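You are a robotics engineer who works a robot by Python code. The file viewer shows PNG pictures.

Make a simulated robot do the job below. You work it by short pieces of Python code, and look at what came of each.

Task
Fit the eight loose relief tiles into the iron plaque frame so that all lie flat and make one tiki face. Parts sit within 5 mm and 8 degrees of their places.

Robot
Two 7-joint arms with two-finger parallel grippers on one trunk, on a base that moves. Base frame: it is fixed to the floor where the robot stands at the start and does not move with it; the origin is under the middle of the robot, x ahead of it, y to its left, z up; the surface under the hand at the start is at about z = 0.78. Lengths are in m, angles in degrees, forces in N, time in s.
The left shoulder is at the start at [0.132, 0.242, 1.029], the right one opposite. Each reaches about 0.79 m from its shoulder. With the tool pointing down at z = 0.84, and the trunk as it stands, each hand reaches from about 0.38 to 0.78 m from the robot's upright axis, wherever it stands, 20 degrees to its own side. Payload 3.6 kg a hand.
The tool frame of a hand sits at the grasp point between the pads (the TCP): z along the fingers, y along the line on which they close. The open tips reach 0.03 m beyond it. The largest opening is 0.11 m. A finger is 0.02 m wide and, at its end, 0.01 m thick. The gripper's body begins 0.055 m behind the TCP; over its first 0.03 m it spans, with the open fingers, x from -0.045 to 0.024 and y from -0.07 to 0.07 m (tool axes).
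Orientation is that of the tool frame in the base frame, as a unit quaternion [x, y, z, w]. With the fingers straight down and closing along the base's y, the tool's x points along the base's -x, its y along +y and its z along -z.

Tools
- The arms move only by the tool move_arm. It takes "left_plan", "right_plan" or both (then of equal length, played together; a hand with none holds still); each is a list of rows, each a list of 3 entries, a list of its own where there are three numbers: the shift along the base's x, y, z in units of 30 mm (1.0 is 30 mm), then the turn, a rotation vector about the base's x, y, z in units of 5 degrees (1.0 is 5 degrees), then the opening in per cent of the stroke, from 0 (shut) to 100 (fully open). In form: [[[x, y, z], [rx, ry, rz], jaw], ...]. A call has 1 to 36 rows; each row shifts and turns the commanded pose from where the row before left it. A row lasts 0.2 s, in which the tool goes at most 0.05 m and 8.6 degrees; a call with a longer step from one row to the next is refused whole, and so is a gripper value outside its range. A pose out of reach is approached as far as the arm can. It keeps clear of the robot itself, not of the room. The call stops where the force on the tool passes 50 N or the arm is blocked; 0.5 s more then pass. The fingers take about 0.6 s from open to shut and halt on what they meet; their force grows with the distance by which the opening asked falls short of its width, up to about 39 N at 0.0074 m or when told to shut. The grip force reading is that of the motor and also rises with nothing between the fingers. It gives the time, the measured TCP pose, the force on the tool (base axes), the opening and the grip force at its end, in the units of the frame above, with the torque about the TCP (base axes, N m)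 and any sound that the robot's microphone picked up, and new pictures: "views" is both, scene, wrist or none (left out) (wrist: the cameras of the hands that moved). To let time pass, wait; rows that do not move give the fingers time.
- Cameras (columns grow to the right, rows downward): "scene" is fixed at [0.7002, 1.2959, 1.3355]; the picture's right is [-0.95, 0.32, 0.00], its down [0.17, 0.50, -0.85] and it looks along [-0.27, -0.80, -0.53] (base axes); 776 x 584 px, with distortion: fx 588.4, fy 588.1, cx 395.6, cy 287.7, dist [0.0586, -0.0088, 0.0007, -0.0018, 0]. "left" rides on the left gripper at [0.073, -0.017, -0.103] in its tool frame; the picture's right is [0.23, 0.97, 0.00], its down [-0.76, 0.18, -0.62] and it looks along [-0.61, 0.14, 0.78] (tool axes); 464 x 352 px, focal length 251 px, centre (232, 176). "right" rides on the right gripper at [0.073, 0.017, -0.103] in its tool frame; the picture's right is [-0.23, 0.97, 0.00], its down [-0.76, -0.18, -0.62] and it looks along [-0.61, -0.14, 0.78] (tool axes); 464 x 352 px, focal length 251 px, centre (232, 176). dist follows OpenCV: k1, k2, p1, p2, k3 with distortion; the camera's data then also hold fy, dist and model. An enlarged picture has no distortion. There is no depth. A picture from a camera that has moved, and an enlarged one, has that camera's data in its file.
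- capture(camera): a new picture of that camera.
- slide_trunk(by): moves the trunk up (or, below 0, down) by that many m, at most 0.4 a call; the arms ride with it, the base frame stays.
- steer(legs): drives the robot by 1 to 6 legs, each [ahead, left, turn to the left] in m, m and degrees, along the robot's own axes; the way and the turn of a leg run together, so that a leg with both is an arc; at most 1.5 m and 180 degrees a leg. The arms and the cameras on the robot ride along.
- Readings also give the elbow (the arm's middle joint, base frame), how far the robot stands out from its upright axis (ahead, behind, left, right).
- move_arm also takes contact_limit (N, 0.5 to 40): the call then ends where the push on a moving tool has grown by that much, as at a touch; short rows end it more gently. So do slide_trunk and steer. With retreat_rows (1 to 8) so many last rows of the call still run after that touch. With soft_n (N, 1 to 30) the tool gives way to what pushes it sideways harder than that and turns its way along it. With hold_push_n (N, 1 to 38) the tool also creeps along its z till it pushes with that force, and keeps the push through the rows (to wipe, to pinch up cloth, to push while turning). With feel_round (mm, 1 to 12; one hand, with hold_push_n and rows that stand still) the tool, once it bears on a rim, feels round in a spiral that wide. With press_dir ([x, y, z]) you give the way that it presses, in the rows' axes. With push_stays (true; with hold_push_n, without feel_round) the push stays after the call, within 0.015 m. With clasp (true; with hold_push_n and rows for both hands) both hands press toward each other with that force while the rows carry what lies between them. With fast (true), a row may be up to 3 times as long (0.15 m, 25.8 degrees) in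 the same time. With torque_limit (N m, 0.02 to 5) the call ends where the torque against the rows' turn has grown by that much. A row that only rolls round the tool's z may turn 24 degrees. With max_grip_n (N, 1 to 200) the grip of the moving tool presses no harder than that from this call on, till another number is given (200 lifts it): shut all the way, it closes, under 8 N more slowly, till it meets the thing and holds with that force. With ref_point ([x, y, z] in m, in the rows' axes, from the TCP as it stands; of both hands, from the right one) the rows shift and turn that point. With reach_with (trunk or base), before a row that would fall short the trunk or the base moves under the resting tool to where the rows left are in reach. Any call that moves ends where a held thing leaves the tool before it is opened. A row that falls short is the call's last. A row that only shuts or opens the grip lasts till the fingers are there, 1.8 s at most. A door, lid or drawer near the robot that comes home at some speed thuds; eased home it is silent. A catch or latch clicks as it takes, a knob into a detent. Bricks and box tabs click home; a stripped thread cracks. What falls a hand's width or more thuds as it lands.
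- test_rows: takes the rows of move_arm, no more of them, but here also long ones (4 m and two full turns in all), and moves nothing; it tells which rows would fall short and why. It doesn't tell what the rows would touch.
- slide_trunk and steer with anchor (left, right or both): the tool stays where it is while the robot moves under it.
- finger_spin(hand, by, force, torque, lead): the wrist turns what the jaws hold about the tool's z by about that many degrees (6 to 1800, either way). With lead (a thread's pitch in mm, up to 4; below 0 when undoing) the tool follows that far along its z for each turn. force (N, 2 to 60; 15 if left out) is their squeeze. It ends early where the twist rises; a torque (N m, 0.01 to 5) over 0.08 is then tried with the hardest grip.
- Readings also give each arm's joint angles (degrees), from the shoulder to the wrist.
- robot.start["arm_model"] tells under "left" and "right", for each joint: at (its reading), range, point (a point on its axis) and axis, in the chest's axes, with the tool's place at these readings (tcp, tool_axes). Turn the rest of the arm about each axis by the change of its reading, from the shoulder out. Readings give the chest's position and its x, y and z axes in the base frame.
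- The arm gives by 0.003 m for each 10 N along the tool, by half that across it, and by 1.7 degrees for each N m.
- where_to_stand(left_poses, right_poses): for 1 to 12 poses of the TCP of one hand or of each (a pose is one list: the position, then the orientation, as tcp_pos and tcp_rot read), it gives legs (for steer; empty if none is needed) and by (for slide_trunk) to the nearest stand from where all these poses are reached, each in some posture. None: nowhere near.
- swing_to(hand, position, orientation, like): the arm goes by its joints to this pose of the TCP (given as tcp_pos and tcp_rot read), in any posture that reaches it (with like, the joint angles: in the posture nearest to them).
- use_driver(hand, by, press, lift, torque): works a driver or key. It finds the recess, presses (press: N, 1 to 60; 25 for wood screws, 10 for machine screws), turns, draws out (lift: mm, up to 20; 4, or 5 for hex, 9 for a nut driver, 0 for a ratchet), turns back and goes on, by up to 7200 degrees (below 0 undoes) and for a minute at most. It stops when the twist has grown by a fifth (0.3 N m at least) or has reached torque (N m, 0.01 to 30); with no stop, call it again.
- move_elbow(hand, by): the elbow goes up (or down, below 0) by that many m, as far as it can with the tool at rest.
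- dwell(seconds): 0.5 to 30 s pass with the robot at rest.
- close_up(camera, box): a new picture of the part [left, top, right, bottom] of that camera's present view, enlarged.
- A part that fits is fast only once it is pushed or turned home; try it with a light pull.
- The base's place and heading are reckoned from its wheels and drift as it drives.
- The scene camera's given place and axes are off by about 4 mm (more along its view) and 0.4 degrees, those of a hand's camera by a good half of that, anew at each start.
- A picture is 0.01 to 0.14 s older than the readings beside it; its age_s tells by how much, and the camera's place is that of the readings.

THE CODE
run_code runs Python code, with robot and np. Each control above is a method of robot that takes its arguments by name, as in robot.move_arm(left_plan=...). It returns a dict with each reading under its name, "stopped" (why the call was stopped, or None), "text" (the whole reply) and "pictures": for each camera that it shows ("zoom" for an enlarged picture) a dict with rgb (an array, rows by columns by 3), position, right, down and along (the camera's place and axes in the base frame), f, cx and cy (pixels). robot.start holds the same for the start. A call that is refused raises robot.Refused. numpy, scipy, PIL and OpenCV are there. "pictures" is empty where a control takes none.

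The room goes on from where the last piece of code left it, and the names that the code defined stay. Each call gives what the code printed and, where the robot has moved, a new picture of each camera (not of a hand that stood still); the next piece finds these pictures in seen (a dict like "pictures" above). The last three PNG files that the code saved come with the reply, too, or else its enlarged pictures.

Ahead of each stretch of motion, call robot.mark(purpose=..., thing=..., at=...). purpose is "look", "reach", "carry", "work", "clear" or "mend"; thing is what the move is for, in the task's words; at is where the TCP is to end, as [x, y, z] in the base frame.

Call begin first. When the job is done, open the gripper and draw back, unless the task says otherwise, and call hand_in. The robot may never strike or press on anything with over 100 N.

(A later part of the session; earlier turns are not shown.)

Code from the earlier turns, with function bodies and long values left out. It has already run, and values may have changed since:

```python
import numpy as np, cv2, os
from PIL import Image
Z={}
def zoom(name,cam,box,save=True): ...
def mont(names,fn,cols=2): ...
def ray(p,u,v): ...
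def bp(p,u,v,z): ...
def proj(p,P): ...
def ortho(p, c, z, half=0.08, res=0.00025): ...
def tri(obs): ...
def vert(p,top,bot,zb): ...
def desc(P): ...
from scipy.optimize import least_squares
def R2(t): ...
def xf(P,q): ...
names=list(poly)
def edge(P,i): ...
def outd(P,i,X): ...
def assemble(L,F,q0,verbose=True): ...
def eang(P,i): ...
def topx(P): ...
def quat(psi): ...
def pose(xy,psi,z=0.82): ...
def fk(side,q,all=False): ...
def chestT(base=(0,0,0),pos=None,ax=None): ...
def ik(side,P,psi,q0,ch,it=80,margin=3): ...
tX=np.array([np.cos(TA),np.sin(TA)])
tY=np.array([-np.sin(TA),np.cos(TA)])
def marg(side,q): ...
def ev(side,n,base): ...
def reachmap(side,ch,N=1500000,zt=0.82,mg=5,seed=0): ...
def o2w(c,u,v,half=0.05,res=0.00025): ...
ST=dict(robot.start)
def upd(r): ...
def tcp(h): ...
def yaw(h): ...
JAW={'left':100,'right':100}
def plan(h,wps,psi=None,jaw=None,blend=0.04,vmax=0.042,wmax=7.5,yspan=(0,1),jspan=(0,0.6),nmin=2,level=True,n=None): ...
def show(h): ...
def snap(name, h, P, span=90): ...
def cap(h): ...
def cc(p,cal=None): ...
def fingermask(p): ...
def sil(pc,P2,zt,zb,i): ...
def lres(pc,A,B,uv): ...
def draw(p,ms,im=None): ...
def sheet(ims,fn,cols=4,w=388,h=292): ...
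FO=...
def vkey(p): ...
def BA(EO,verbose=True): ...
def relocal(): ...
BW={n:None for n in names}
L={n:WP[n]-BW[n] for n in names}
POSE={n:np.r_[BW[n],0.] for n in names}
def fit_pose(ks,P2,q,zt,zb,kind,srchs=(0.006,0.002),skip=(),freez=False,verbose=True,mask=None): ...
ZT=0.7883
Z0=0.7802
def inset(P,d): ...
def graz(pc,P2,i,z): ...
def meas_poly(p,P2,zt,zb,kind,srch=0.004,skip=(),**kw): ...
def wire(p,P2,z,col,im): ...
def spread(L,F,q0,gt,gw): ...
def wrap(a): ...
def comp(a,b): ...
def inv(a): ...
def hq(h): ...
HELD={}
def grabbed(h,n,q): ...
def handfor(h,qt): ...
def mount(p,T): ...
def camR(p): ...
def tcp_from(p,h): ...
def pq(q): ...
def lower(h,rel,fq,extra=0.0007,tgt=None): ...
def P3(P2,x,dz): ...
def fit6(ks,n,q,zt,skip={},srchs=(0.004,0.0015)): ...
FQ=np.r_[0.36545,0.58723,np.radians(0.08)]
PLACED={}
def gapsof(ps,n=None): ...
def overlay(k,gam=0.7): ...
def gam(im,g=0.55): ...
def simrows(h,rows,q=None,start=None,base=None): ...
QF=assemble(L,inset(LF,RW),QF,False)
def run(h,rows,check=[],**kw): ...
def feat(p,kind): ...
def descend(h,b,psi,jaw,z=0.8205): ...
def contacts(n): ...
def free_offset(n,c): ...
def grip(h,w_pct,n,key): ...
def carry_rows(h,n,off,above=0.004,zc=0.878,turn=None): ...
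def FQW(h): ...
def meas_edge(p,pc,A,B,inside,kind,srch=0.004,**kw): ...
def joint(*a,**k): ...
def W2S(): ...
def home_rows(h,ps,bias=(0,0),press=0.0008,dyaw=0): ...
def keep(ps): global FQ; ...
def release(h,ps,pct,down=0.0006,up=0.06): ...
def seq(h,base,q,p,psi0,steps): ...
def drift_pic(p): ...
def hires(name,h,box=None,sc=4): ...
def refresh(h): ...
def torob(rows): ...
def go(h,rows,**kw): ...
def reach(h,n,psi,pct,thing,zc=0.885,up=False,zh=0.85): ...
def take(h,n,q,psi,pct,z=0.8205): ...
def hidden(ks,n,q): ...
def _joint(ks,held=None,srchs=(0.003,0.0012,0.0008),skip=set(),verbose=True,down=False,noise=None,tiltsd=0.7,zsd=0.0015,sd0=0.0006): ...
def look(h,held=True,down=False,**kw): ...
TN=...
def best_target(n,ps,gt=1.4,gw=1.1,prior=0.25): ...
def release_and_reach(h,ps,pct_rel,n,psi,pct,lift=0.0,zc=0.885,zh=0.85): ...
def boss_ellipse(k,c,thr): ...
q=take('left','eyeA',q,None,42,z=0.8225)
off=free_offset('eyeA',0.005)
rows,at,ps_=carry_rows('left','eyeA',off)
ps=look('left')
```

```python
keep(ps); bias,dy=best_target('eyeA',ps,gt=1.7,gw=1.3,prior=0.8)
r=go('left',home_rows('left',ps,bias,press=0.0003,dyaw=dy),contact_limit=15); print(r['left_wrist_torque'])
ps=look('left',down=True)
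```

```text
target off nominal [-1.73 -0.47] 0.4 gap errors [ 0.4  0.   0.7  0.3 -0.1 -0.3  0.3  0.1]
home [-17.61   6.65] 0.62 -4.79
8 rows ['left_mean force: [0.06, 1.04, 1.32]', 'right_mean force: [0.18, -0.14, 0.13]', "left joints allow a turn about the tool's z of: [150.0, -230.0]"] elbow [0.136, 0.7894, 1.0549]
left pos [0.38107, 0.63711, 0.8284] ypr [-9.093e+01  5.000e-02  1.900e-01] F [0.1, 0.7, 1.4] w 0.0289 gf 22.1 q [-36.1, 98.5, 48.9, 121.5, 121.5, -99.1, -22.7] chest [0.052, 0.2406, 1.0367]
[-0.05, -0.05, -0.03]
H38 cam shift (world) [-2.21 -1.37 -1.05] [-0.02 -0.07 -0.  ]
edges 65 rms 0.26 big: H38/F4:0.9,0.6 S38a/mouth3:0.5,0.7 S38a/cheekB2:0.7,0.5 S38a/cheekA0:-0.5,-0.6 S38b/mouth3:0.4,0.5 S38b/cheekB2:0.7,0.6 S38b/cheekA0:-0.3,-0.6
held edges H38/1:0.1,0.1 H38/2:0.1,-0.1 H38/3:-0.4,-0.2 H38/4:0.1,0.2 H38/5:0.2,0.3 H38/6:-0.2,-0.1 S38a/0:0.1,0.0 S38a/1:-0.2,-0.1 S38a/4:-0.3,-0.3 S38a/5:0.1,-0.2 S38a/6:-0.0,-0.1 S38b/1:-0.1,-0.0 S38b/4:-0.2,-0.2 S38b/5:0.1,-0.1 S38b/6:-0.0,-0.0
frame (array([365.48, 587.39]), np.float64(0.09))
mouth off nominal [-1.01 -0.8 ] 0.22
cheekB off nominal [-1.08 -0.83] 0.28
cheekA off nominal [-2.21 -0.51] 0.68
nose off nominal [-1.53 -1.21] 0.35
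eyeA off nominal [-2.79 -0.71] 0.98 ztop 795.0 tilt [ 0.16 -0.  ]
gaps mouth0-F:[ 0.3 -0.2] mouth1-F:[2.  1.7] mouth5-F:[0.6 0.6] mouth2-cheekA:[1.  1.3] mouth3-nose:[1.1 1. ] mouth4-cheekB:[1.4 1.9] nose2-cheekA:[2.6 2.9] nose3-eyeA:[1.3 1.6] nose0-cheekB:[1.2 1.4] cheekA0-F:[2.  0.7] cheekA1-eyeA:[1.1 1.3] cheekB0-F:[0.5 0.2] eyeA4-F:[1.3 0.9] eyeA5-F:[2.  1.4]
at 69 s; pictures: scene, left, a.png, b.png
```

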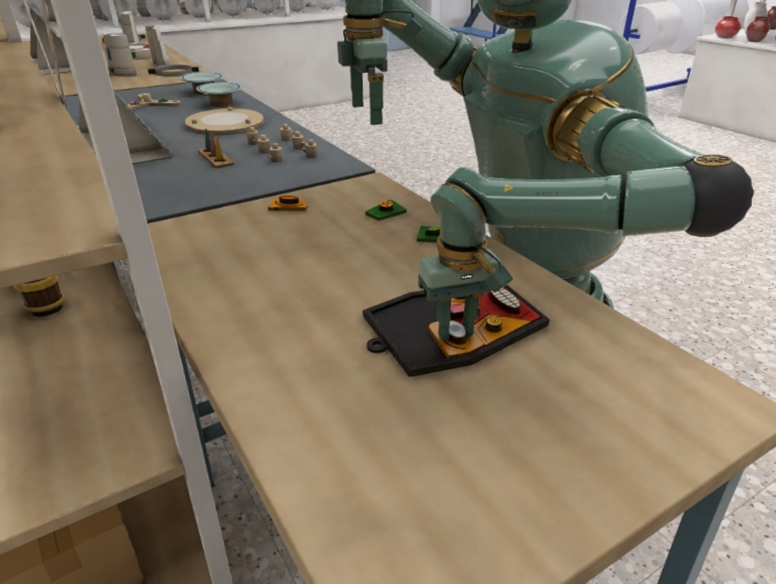

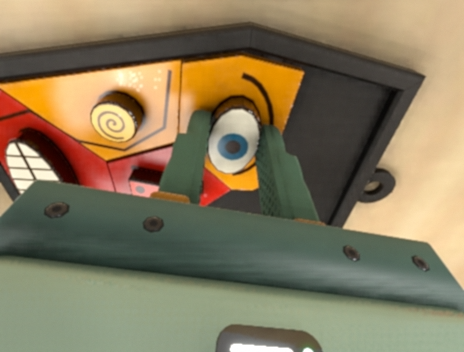

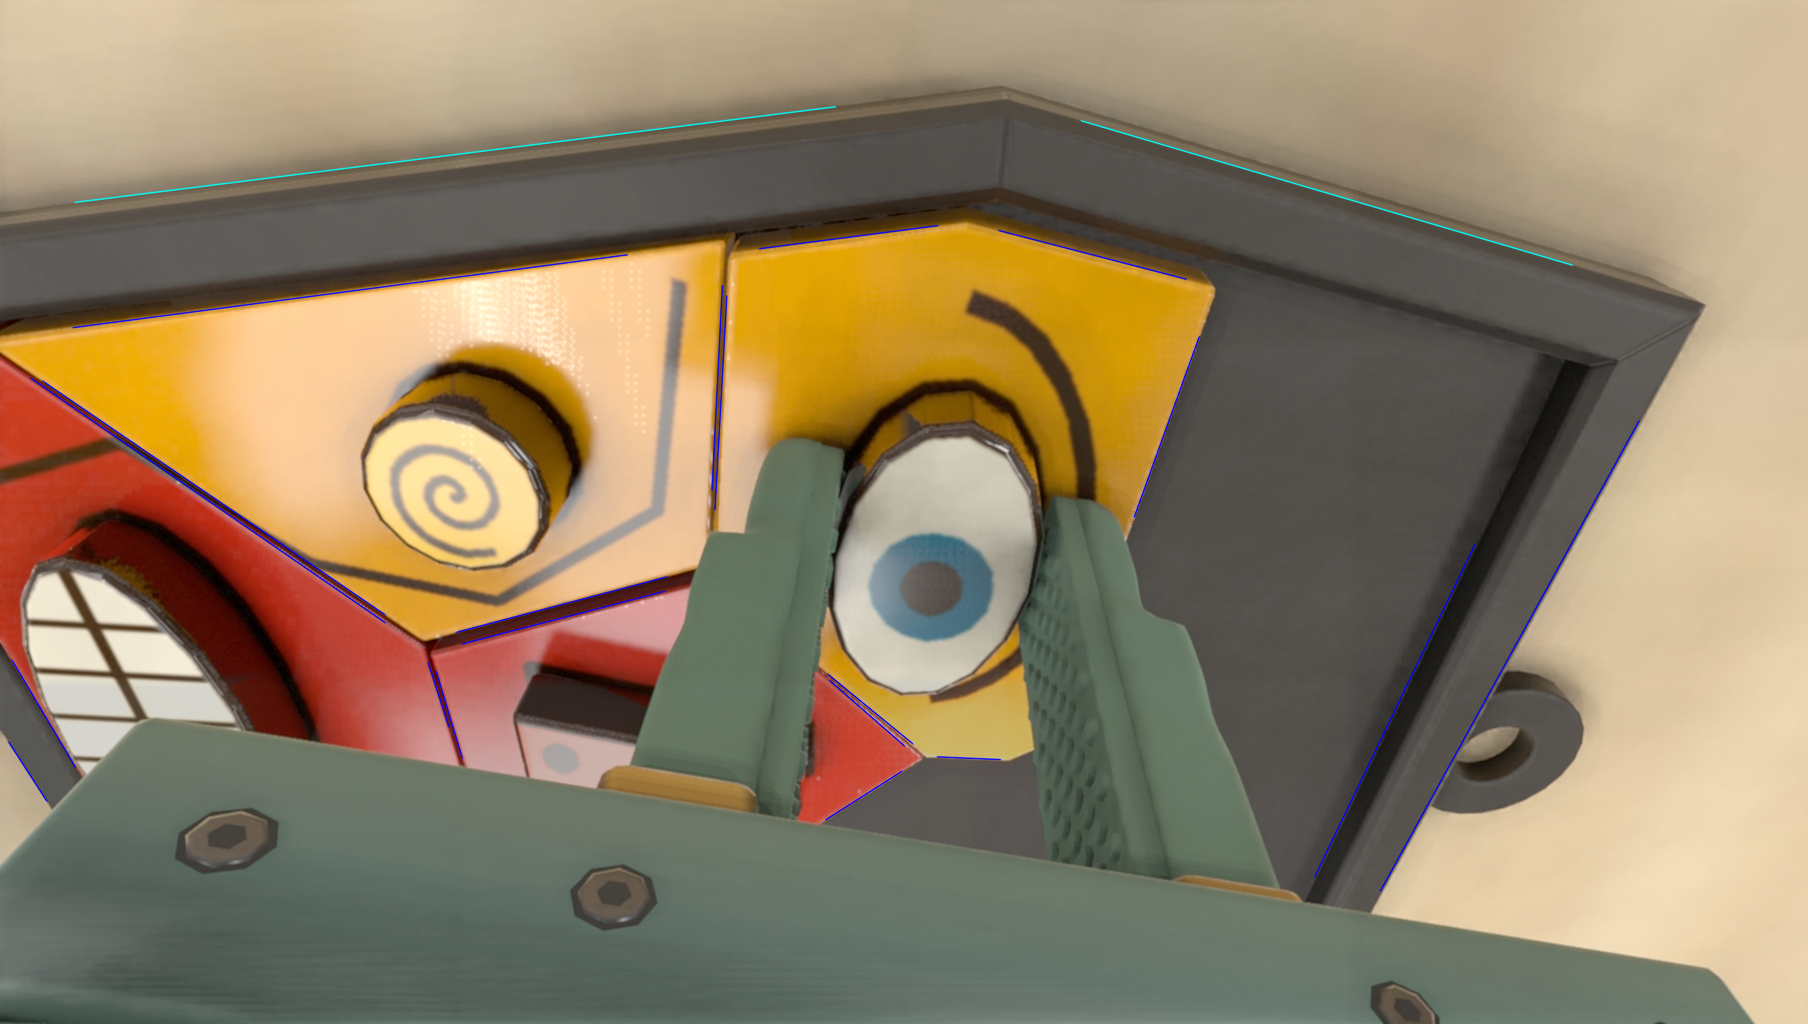

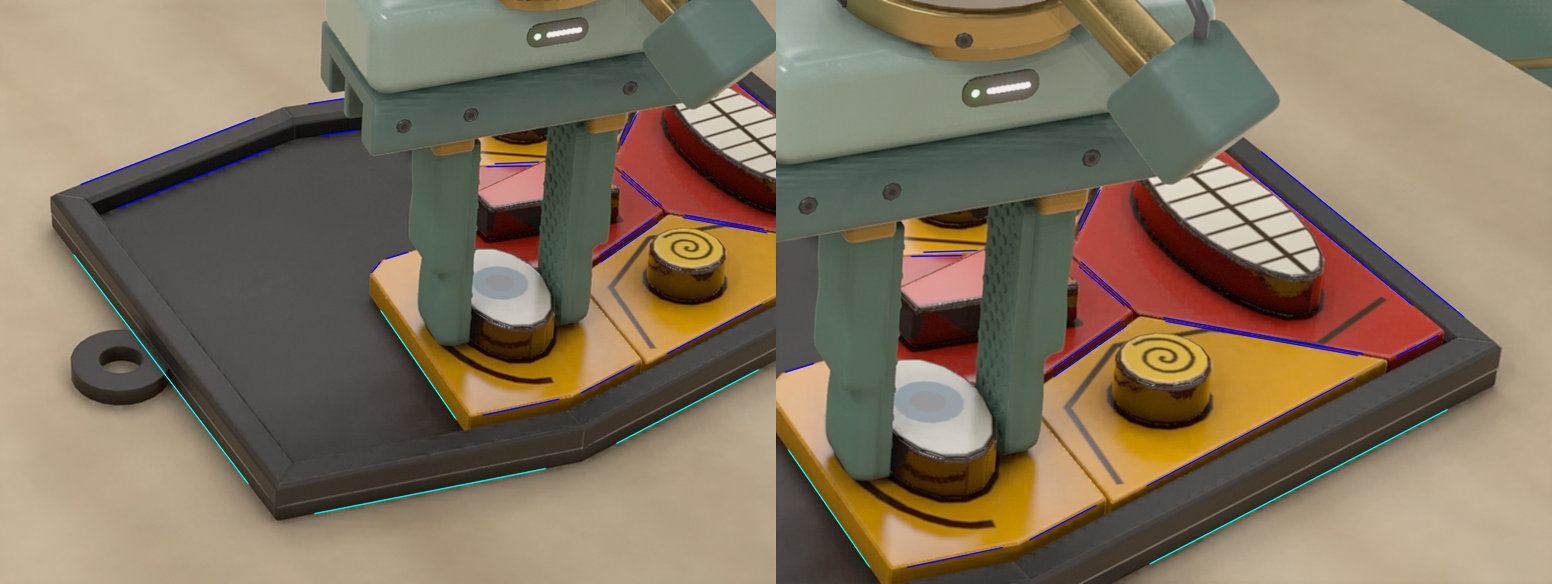

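```python
r=go('left',[[[0.9/30,0.1/30,-0.3/30],[0,0,-0.1],0],[[0,0,0],[0,0,0],0],[[0,0,0],[0,0,0],0]]); print(r['left_wrist_torque'])
ps['eyeA'][:3]+=[0.0008,0.0001,np.radians(-0.5)]
release_and_reach('left',ps,40,None,None,None)
ps=look('left',held=False)
```

```text
3 rows ['left_mean force: [-0.55, 0.86, 2.26]', 'right_mean force: [0.15, -0.06, 0.02]', "left joints allow a turn about the tool's z of: [150.0, -240.0]"] elbow [0.136, 0.7894, 1.0549]
left pos [0.38116, 0.6372, 0.82622] ypr [-91.52   0.35   0.21] F [0.2, 0.3, 2.0] w 0.0289 gf 22.4 q [-36.1, 98.6, 48.9, 121.6, 121.2, -99.1, -23.0] chest [0.0519, 0.2405, 1.0367]
[-0.14, -0.02, -0.01]
1 rows ['left_mean force: [0.0, -0.1, 0.94]', 'right_mean force: [-0.12, -0.12, -0.25]', "left joints allow a turn about the tool's z of: [150.0, -240.0]"] elbow [0.1336, 0.7882, 1.0539]
left pos [0.38045, 0.63613, 0.82541] ypr [-91.4    0.3    0.29] F [0.1, -0.1, -0.4] w 0.044 gf 0.0 q [-36.3, 98.7, 48.8, 121.5, 121.0, -98.7, -23.3] chest [0.0521, 0.2405, 1.0367]
H39 cam shift (world) [-0.86 -0.57 -0.01] [-0.04 -0.09  0.02]
edges 65 rms 0.24 big: H39/F4:-0.4,-0.5 H39/cheekA0:-0.4,-0.5 H39/nose2:-0.3,-0.5 S39a/mouth3:0.4,0.6 S39a/cheekB2:0.6,0.4 S39a/cheekA0:-0.4,-0.5 S39b/mouth1:-0.5,-0.4 S39b/mouth3:0.4,0.5 S39b/cheekB2:0.5,0.5 S39b/cheekA0:-0.4,-0.5
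frame (array([365.5 , 587.41]), np.float64(0.11))
mouth off nominal [-1.01 -0.85] 0.18
cheekB off nominal [-1.21 -1.11] 0.23
cheekA off nominal [-2.27 -0.5 ] 0.72
nose off nominal [-1.64 -1.29] 0.29
eyeA off nominal [-2.57 -1.33] 0.45
gaps mouth0-F:[ 0.3 -0.1] mouth1-F:[2.  1.8] mouth5-F:[0.6 0.5] mouth2-cheekA:[0.9 1.4] mouth3-nose:[1.  0.9] mouth4-cheekB:[1.5 2. ] nose2-cheekA:[2.6 3. ] nose3-eyeA:[1.2 1. ] nose0-cheekB:[1.4 1.6] cheekA0-F:[2.  0.7] cheekA1-eyeA:[1.7 1.4] cheekB0-F:[ 0.2 -0. ] eyeA4-F:[1.8 1.6] eyeA5-F:[2.5 2.3]
at 70 s; pictures: scene, left, a.png, b.png
```

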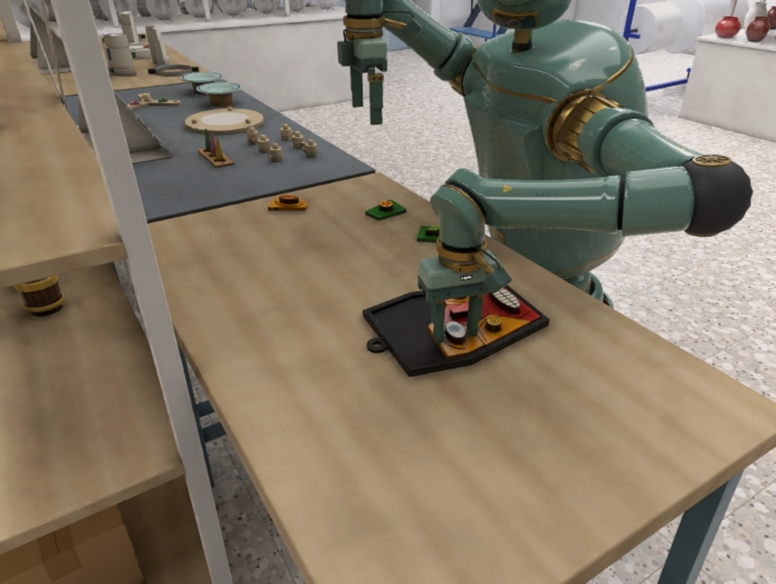

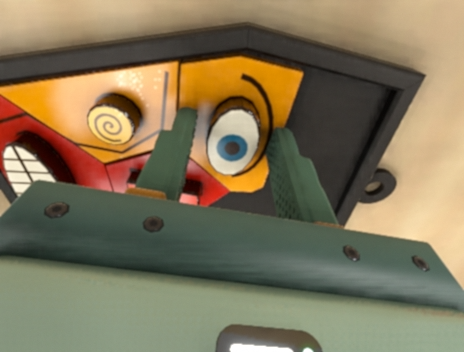

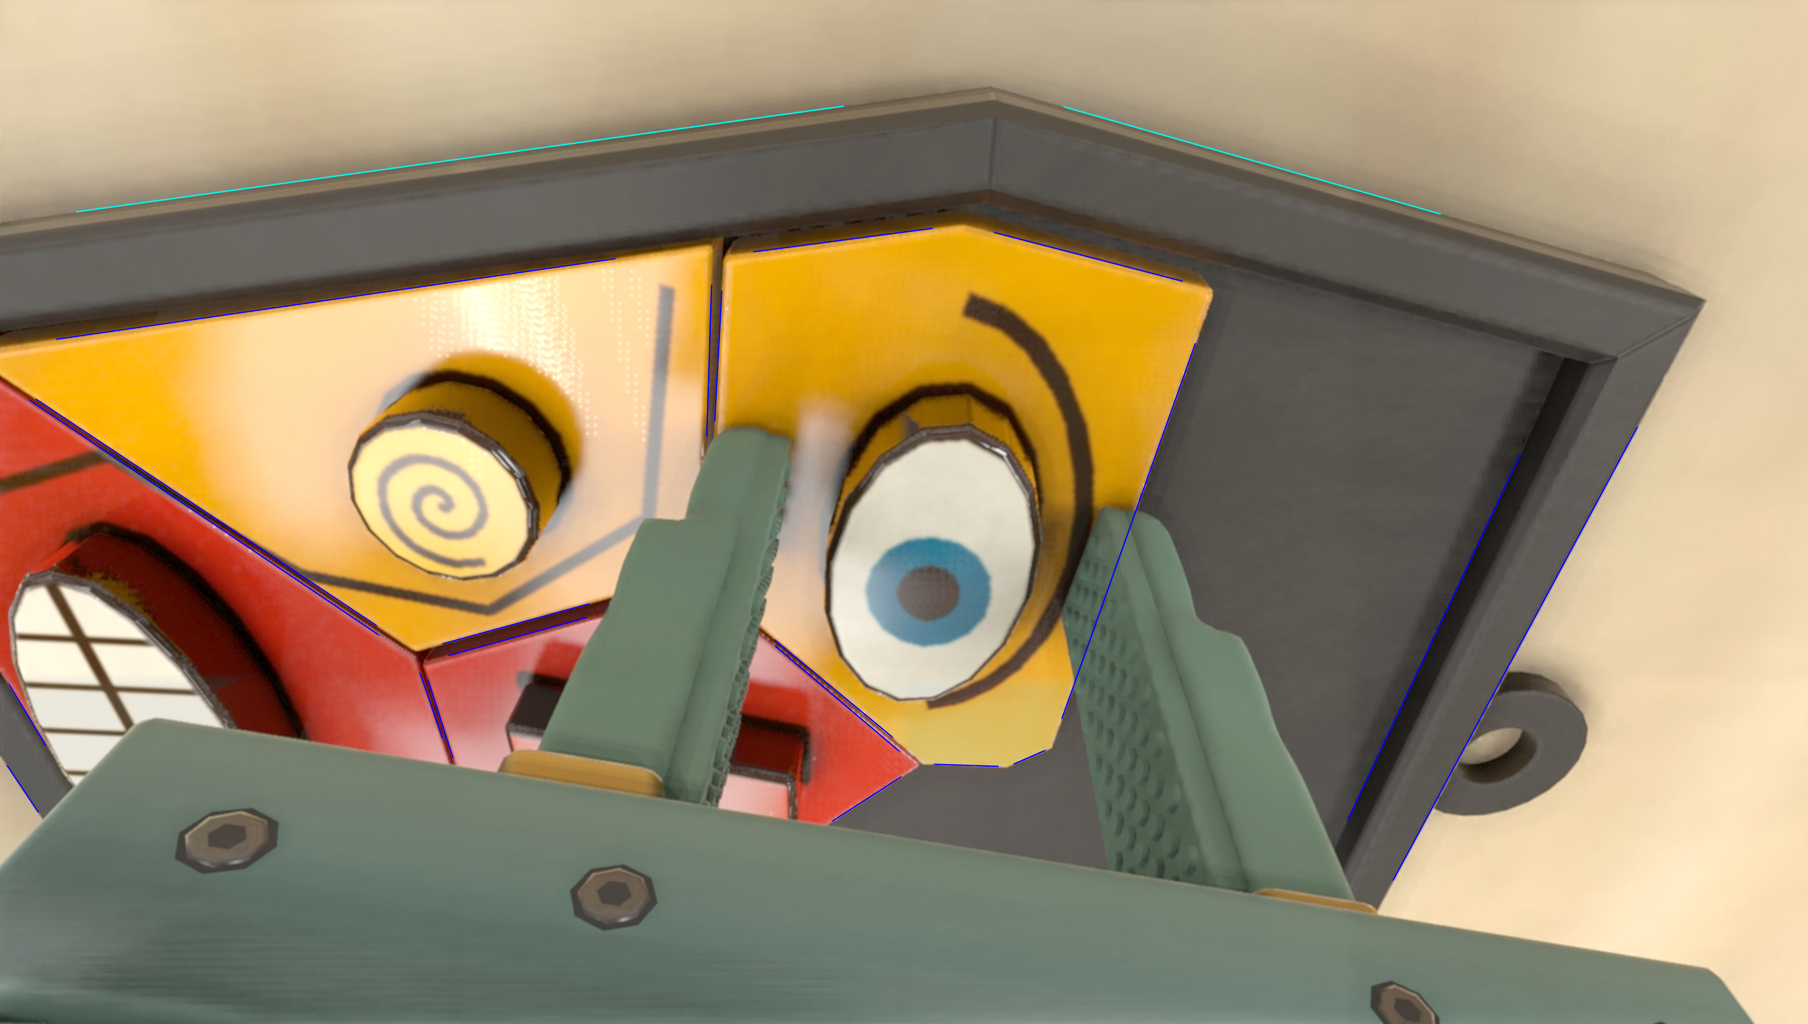

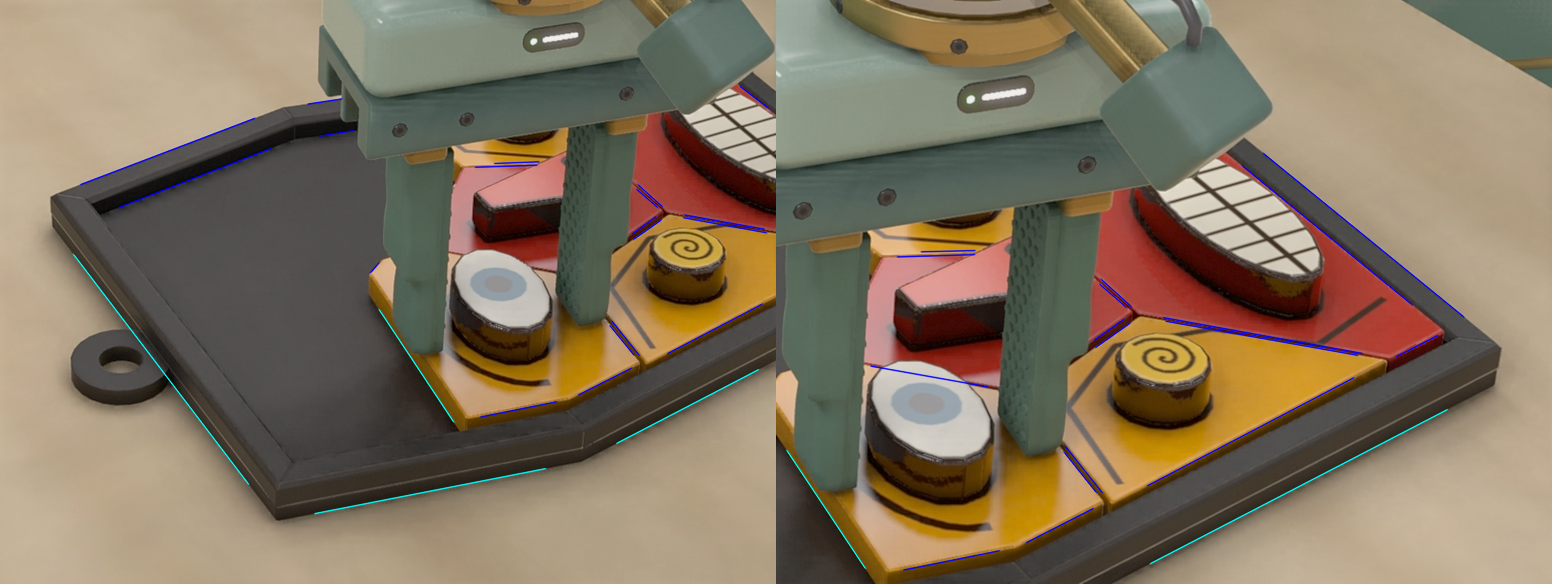

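```python
keep(ps); refresh('right'); refresh('left')
b=POSE['eyeB'][:2]
rr_=plan('right',[[b[0],b[1],0.92],[b[0],b[1],0.85]],-17,38,blend=0.05,jspan=(0,0.6),yspan=(0,0.7))
p0,_=tcp('left')
rl=plan('left',[[p0[0],p0[1],0.90],[p0[0]-0.01,p0[1]+0.03,0.96]],None,None,blend=0.03,n=len(rr_))
print(len(rr_),simrows('right',rr_+[[[0,0,-1],[0,0,0],38]]),simrows('left',rl))
print(robot.test_rows(left_plan=rl+[[[0,0,0],[0,0,0],40]],right_plan=rr_+[[[0,0,-1],[0,0,0],38]])['text'])
qR=simrows('right',rr_+[[[0,0,-1],[0,0,0],38]])[0]
TG={n:comp(FQ,QF[n])[:2] for n in names}
cp0=np.array([0.1137,0.001,1.0355]); 
def seq(h,base,q,p,psi0,steps):
    ch=chestT(base)
    for lab,xy,ps_ in steps:
        pts=[np.r_[p[:2],0.878],np.r_[xy,0.878],np.r_[xy,0.822]]; emax=0; zmin=9; mm=np.full(7,999.)
        path=[(p+(pts[0]-p)*t,psi0) for t in(0.5,1)]+[(pts[0]+(pts[1]-pts[0])*t,psi0+(ps_-psi0)*t) for t in np.linspace(0,1,25)]+[(pts[1]+(pts[2]-pts[1])*t,ps_) for t in(0.33,0.66,1)]
        for P,a in path:
            q,e,el=ik(h,P,a,q,ch,it=12,margin=2); emax=max(emax,e); zmin=min(zmin,el[2]); mm=np.minimum(mm,marg(h,q))
        print('   ',lab,q.round(0),'err %.1f'%(emax*1000),'elbow zmin %.2f'%zmin,'margins',mm.round(0)); p=pts[2]; psi0=ps_
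for Y0 in(0.54,0.57):
    bb=Y0*tY; print(Y0,bb.round(3)); sh=bb-np.array([-0.064,0.24])
    seq('right',(bb[0],bb[1],0),qR,np.r_[b+sh,0.878],-17,[('place',TG['eyeB'],-66),('gB',BW['gB'],24),('place',TG['gB'],-33),('gA',BW['gA'],-30),('place',TG['gA'],-130)])
    seq('right',(bb[0],bb[1],0),qR,np.r_[b+sh,0.878],-17,[('place',TG['eyeB'],-66),('gB',BW['gB'],-156),('place',TG['gB'],-213),('gA',BW['gA'],-140),('place',TG['gA'],-240)])
```

```text
11 (array([ 119.,   38., -109.,   92., -109.,   92., -139.]), np.float64(0.1), array([ 0.332, -0.171,  1.069]), np.float64(1.069)) (array([ -17.,   98.,   54.,  115.,  151., -131.,  -12.]), np.float64(0.0), array([0.12 , 0.789, 1.073]), np.float64(1.056))
every row is in reach
0.54 [-0.133  0.523]
    place [ 114.    8. -100.   88. -114.   98.  -65.] err 0.1 elbow zmin 1.05 margins [44. 31. 38. 51. 50. 61. 28.]
    gB [ 128.   60. -116.  137. -117.   92. -156.] err 0.0 elbow zmin 1.07 margins [35. 31. 31.  7. 47. 61. 10.]
    place [ 113.  -15. -104.   50. -106.   98. -113.] err 0.0 elbow zmin 1.05 margins [34.  8. 33.  7. 51. 60. 10.]
    gA [ 132.   77. -120.  117. -118.   98. -141.] err 0.0 elbow zmin 1.05 margins [31.  8. 27. 26. 46. 55. 25.]
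    place [ 111.    0.  -98.   68. -116.  101.  -14.] err 0.0 elbow zmin 1.04 margins [31. 23. 28. 26. 46. 55. 25.]
    place [ 114.    8. -100.   88. -114.   98.  -65.] err 0.1 elbow zmin 1.05 margins [44. 31. 38. 51. 50. 61. 28.]
    gB [ 109.   63.  -94.  137. -126.  105.   17.] err 0.2 elbow zmin 1.03 margins [ 50.  31.  49.   7.  38.  51. 104.]
    place [ 105.  -15.  -88.   50. -129.  109.   62.] err 0.0 elbow zmin 1.01 margins [ 54.   8.  55.   7.  35.  49. 110.]
    gA [ 117.   78. -103.  117. -123.  103.  -33.] err 0.0 elbow zmin 1.03 margins [ 46.   8.  44.  26.  36.  49. 111.]
    place [ 103.    1.  -86.   68. -133.  112.   90.] err 0.0 elbow zmin 1.00 margins [46. 24. 45. 26. 31. 46. 82.]
0.57 [-0.141  0.552]
    place [ 114.   13. -100.   90. -114.   97.  -67.] err 0.1 elbow zmin 1.05 margins [44. 36. 38. 50. 50. 62. 28.]
    gB [ 129.   65. -118.  135. -118.   93. -164.] err 0.0 elbow zmin 1.07 margins [33. 36. 29.  8. 46. 62.  3.]
    place [ 114.  -10. -104.   56. -107.   97. -112.] err 0.0 elbow zmin 1.05 margins [32. 13. 31.  9. 50. 61.  3.]
    gA [ 133.   79. -121.  113. -118.   98. -147.] err 0.0 elbow zmin 1.05 margins [30. 13. 26. 29. 45. 54. 19.]
    place [ 111.    5.  -98.   71. -116.  100.  -16.] err 0.0 elbow zmin 1.04 margins [30. 28. 27. 30. 45. 54. 19.]
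    place [ 114.   13. -100.   90. -114.   97.  -67.] err 0.1 elbow zmin 1.05 margins [44. 36. 38. 50. 50. 62. 28.]
    gB [ 111.   68.  -96.  135. -125.  104.   11.] err 0.2 elbow zmin 1.03 margins [ 50.  36.  48.   9.  39.  52. 102.]
    place [ 105.   -9.  -89.   56. -128.  109.   63.] err 0.0 elbow zmin 1.01 margins [ 52.  14.  53.   9.  36.  49. 109.]
    gA [ 119.   80. -105.  113. -122.  102.  -39.] err 0.0 elbow zmin 1.03 margins [ 44.  14.  42.  29.  37.  49. 110.]
    place [ 104.    5.  -87.   71. -131.  112.   89.] err 0.0 elbow zmin 1.01 margins [44. 28. 43. 30. 33. 47. 83.]
at 70 s; pictures: scene
```

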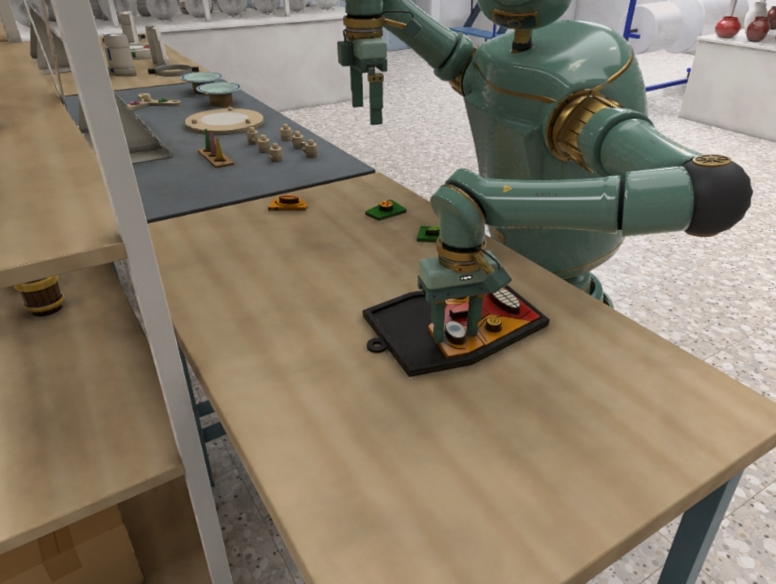

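```python
robot.mark(purpose='reach',thing=TN['eyeB'],at=[float(b[0]),float(b[1]),0.8215])
r=upd(robot.move_arm(left_plan=torob(rl),right_plan=torob(rr_))); JAW['right']=38; print(r['stopped'],r['right_tcp_pos']); refresh('left'); refresh('right'); show('right')
k='P50'; hires(k,'right',[124,0,348,170])
q=fit_pose([k],L['eyeB'],POSE['eyeB'],ZT,Z0,'orange',(0.005,0.002,0.001)); print('expected',pq(POSE['eyeB']))
q2=fit_pose([k],L['eyeB'],q,ZT,Z0,'orange',(0.001,),freez=True)
Image.fromarray(wire(Z[k],xf(L['eyeB'],q),ZT,(0,255,255),draw(Z[k],[m for _,m in fit_pose.M]))).save('a.png')
Image.fromarray(ortho(cc(Z[k]),q[:2],0.802,0.035,0.0001)).save('b.png')
p=snap('t','scene',[b[0],b[1],0.81],100); Image.fromarray(p['rgb']).save('c.png')
```

```text
None [0.5289, 0.0351, 0.8503]
right pos [0.52885, 0.0343, 0.85099] ypr [-1.671e+01 -7.000e-02  1.000e-02] F [0.3, 1.1, -0.4] w 0.0418 gf 0.1 q [122.5, 38.0, -108.7, 92.1, -108.1, 95.8, -140.8] chest [0.0521, 0.2404, 1.0367]
fit [533.48  35.03] -0.08 dz 0.00 [(2, 53, [0.03, -0.23]), (3, 47, [-0.09, -0.01]), (4, 38, [0.03, 0.04]), (5, 25, [0.01, -0.22])]
expected (array([530.28,  32.31]), np.float64(0.0))
fit [533.11  35.28] 0.17 dz 0.64 [(2, 53, [0.07, -0.06]), (3, 47, [-0.16, 0.01]), (4, 38, [0.02, 0.11]), (5, 25, [0.06, -0.08])]
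at 73 s; pictures: scene, right, left, a.png, b.png, c.png
```

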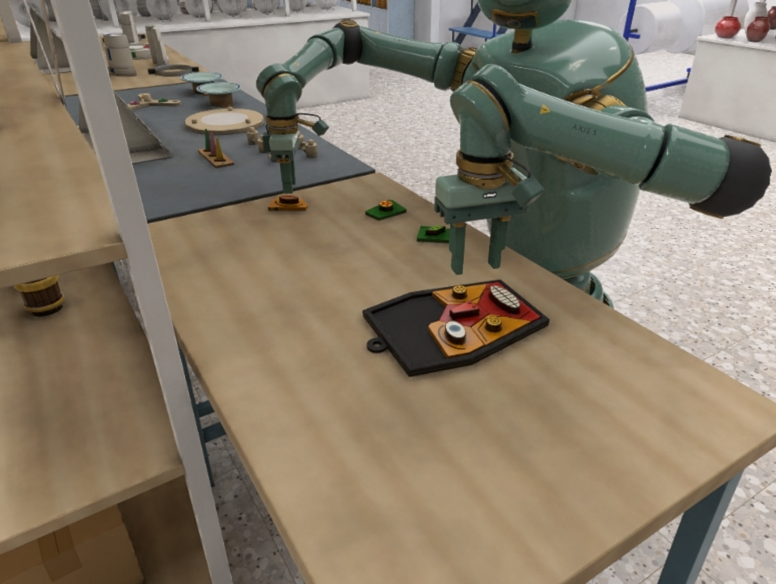

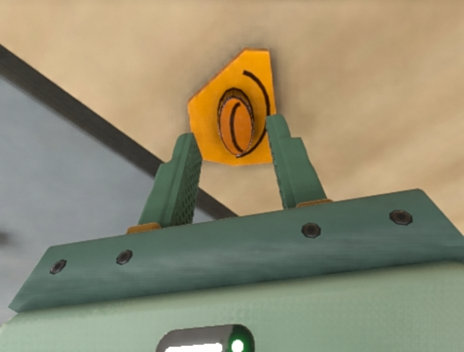

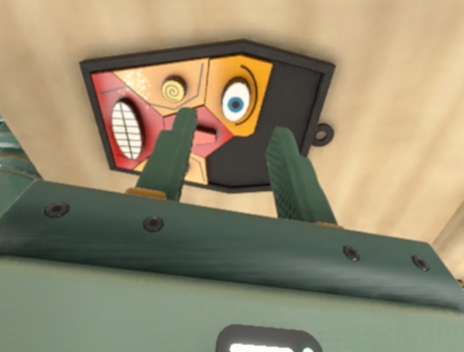

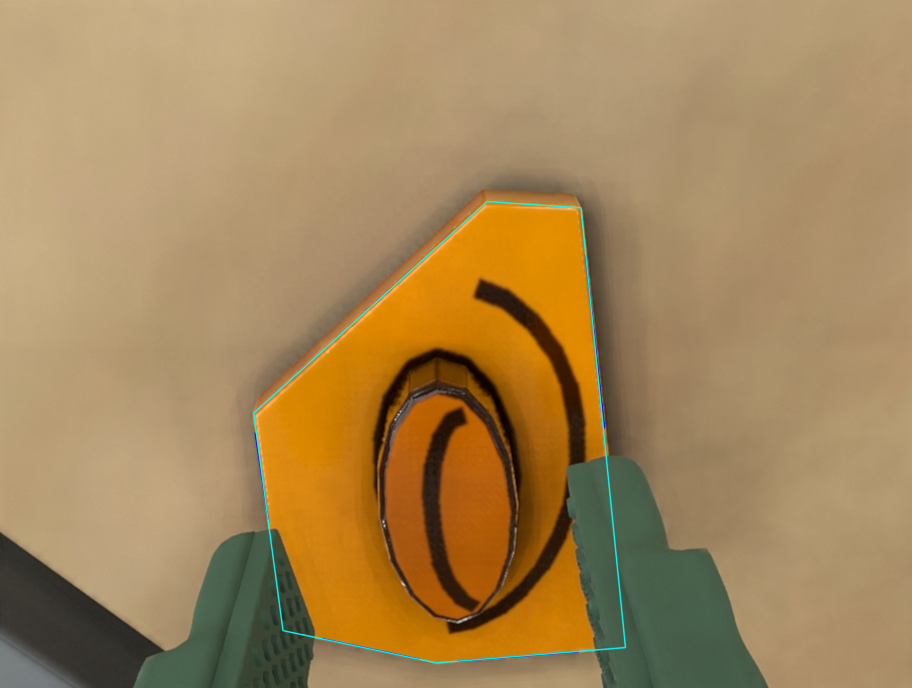

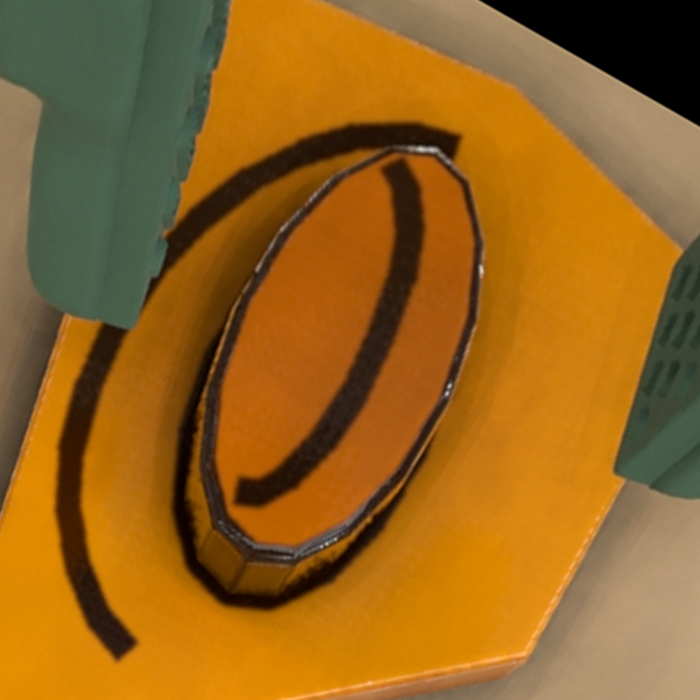

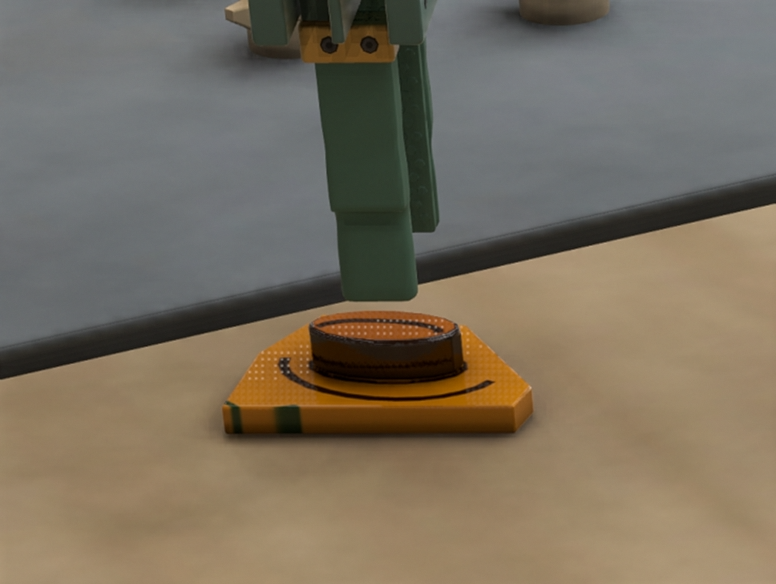

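```python
def tipcheck(h,obs):
    def res(x):
        o=[]
        for k,uv,sx,sy,w in obs:
            p=Z[k]; T=tcp_from(p,h); P=T[0]+T[1].apply(np.array([sx*0.0099,sy*(w/2+0.0008),0.03])+x); o.append(proj(cc(p),P)-uv)
        return np.concatenate(o)
    s=least_squares(res,np.zeros(3),x_scale=1e-3); print(h,'tips seen offset (tool axes, mm)',(s.x*1000).round(2),s.fun.round(1))
tipcheck('left',[o for o in FO if o[0][0]!='r'])
tipcheck('right',[o for o in FO if o[0][0]=='r']+[('P50',(278,529),1,-1,0.0418),('P50',(568,464),1,1,0.0418)])
```

```text
left tips seen offset (tool axes, mm) [-0.32  0.54  0.47] [-1.2  2.8 -0.3  1.1  0.2 -1.8 -0.2 -0.8  0.7  1.2  1.3 -2.3 -0.2 -1. ]
right tips seen offset (tool axes, mm) [-0.26  0.95 -0.69] [ 0.8  0.9  0.3  1.4  1.   1.   0.8 -5.  -0.6 -1.1 -2.6  2.9]
at 73 s; pictures: none, as the robot has not moved
```

```python
q=take('right','eyeB',q,-24,38,z=0.8222)
```

```text
descend [  4.6   0.7 -28.8] -7.3
4 rows ["right joints allow a turn about the tool's z of: [330.0, -40.0]"] elbow [0.3348, -0.1693, 1.0655]
right pos [0.53512, 0.03432, 0.82294] ypr [-24.03  -0.25  -0.04] F [0.1, 0.4, 0.5] w 0.0418 gf 0.0 q [118.6, 37.4, -108.6, 90.9, -109.9, 92.9, -132.2] chest [0.0522, 0.2404, 1.0367]
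fit [533.68  35.64] 0.39 dz 0.00 [(2, 51, [0.0, -0.0])]
centre error 2.1 51
Traceback (most recent call last):
  File "code64", line 2, in <module>
    q=take('right','eyeB',q,-24,38,z=0.8222)
  File "code46", line 7, in take
    if e>0.003 or cnt<90: raise RuntimeError('not centred')
                          ^^^^^^^^^^^^^^^^^^^^^^^^^^^^^^^^^
RuntimeError: not centred
at 75 s; pictures: scene, right, 591_zoom.png, 592_zoom.png, 593_zoom.png
```

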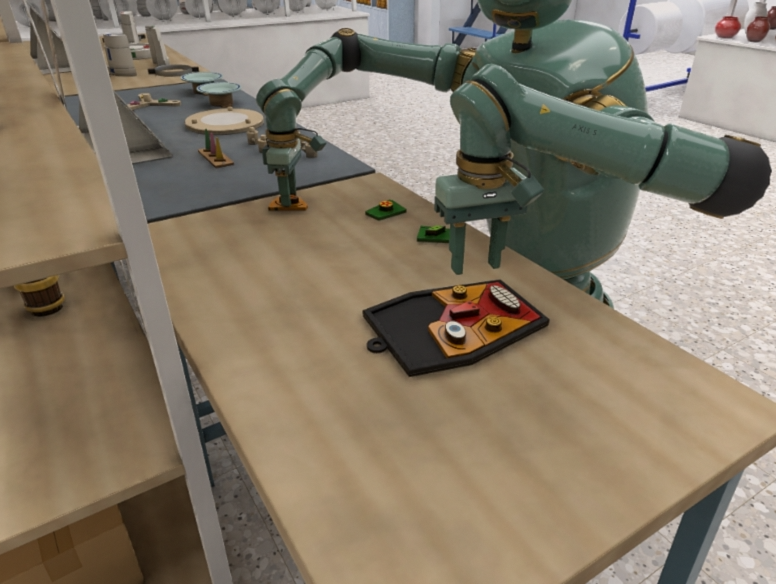

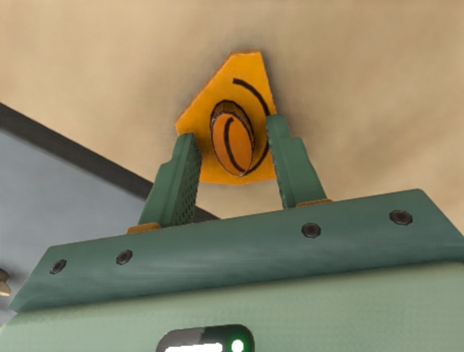

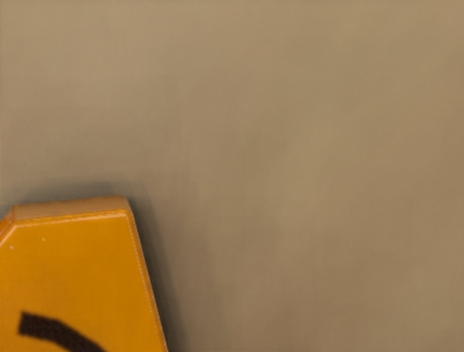

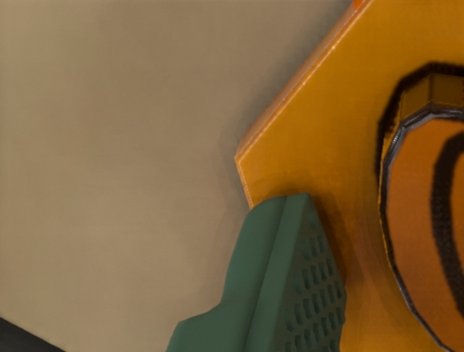

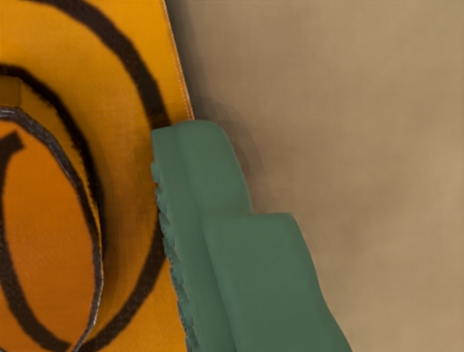

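```python
POSE['eyeB']=np.r_[0.5345,0.0352,0]
q=grip('right',0,'eyeB','P55')
```

```text
1 rows ['left_mean force: [0.03, 0.12, 0.13]', 'right_mean force: [0.04, 0.0, 0.06]', "right joints allow a turn about the tool's z of: [330.0, -40.0]"] elbow [0.332, -0.1659, 1.0663]
right pos [0.53319, 0.03457, 0.82235] ypr [-24.1   -0.08  -0.17] F [-0.6, -0.9, 0.2] w 0.0229 gf 22.5 q [118.6, 37.3, -108.6, 90.5, -109.7, 93.1, -132.4] chest [0.0522, 0.2404, 1.0367]
fit [534.16  34.31] -0.47 dz 0.00 [(2, 106, [-0.1, -0.8]), (3, 18, [-0.02, -0.09]), (4, 24, [0.06, 0.0]), (5, 23, [-0.07, -0.3])]
rel [0.9 0.3] 23.6 dz 0.034050000000000025
at 77 s; pictures: scene, right, a.png
```

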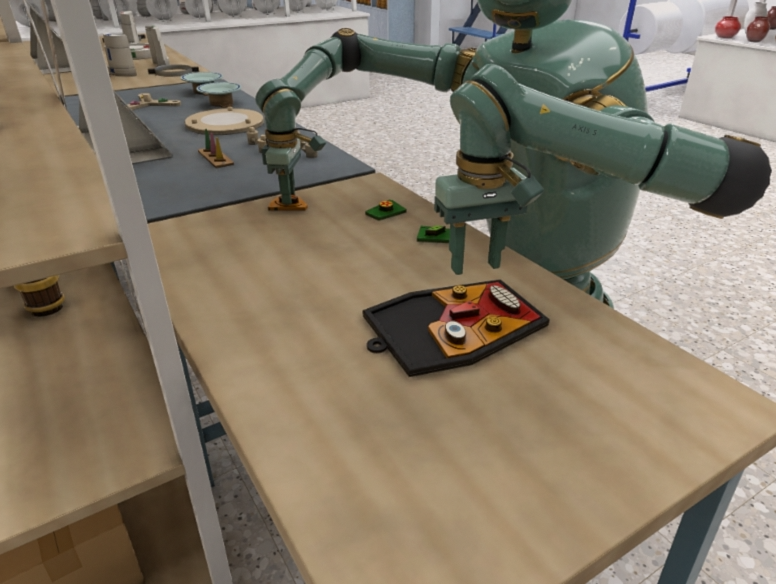

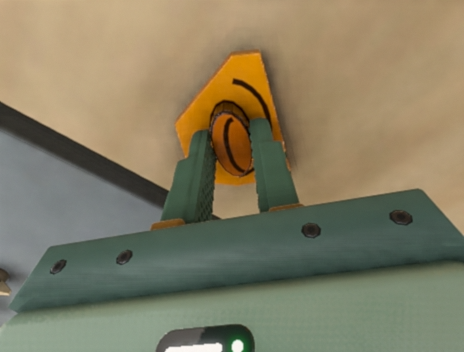

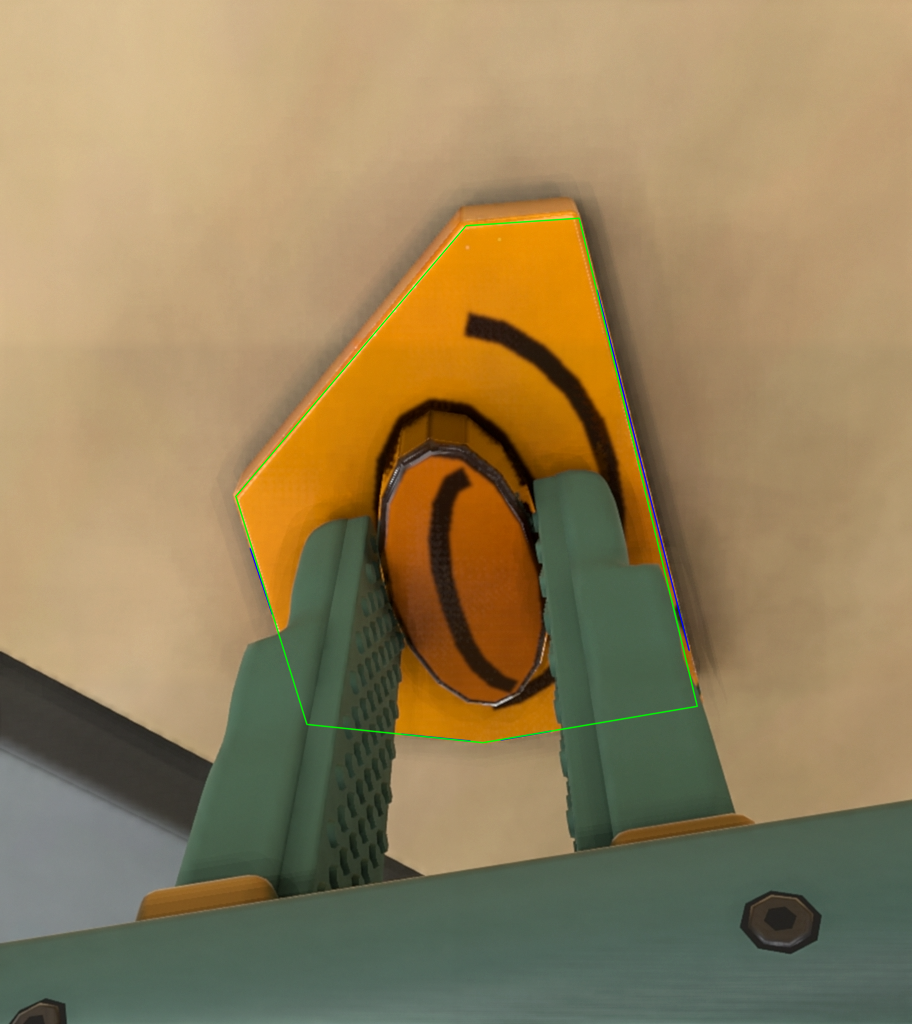

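```python
p=cc(zoom('t2','scene',[576,434,776,584],False)); c=p['position'][:2]
ds=[ray(p,*uv)[:2] for uv in[(420,305),(595,178),(653,133)]]
Ye=np.mean([bp(p,*uv,Z0)[:2]@tY for uv in[(0,552),(770,0)]]); print('table end Y',Ye)
def res(x):
    X,Y,s=x; P=[np.array([X+s,Y-s]),np.array([X+s,Y]),np.array([X,Y])]
    o=[np.cross(d/np.linalg.norm(d),pp[0]*tX+pp[1]*tY-c) for d,pp in zip(ds,P)]
    return np.r_[o,0.1*((X-0.242)-(Ye-Y))]
s=least_squares(res,[0.28,0.85,0.04]); print(s.x,s.fun)
X,Y,sz=s.x
for Y0 in(0.54,0.555):
    print([((a*tX+b_*tY)-Y0*tY).round(3) for a,b_ in[(X,Y-sz),(X+sz,Y-sz),(X,Y)]])
print(ST['stands out'])
```

```text
table end Y 0.88481663707596
[0.26649892 0.86034996 0.03804924] [-1.03221640e-04  4.33353034e-04 -3.30084876e-04  3.22393442e-06]
[array([0.189, 0.339]), array([0.225, 0.349]), array([0.179, 0.376])]
[array([0.192, 0.325]), array([0.229, 0.334]), array([0.183, 0.362])]
[0.648, 0.302, 0.615, 0.483]
at 77 s; pictures: 605_zoom.png
```

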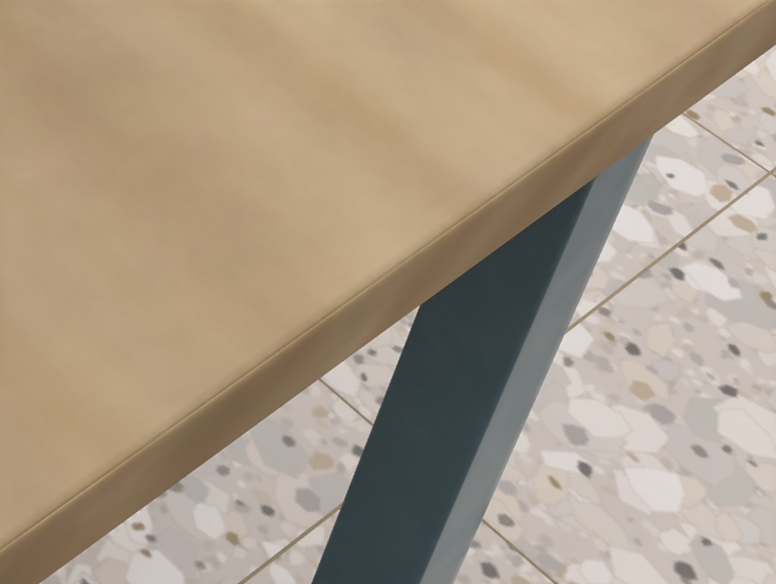

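```python
HELD['right']['dz']=0.0335
robot.mark(purpose='carry',thing=TN['eyeB'],at=[float(v) for v in comp(FQ,QF['eyeB'])[:2]]+[0.827])
r=go('right',[[[0,0,f*0.058/0.03],[0,0,0],0] for f in(0.2,0.4,0.3,0.1)])
r=upd(robot.steer(legs=[[-0.0675,0.283,0]])); print(r['stopped'],r['robot x, y, heading'],r['stands out'])
refresh('left'); refresh('right'); show('right')
hires('R60','right'); Image.fromarray(Z['R60']['rgb']).save('a.png')
```

```text
4 rows ["right joints allow a turn about the tool's z of: [330.0, -30.0]"] elbow [0.326, -0.1651, 1.0987]
right pos [0.53541, 0.03412, 0.88007] ypr [-24.15  -0.08  -0.23] F [-0.4, -0.5, -1.7] w 0.0229 gf 22.7 q [125.3, 37.1, -107.9, 90.0, -107.2, 99.7, -136.5] chest [0.0522, 0.2404, 1.0367]
None [-0.1284, 0.5288, -0.1] [0.646, 0.275, 0.616, 0.482]
right pos [0.46743, 0.32052, 0.87994] ypr [-24.24  -0.16  -0.13] F [-0.6, 0.2, -0.3] w 0.0229 gf 22.6 q [125.3, 37.2, -107.9, 90.1, -107.3, 99.7, -136.4] chest [-0.0158, 0.5283, 1.0365]
at 80 s; pictures: scene, right, left, a.png
```

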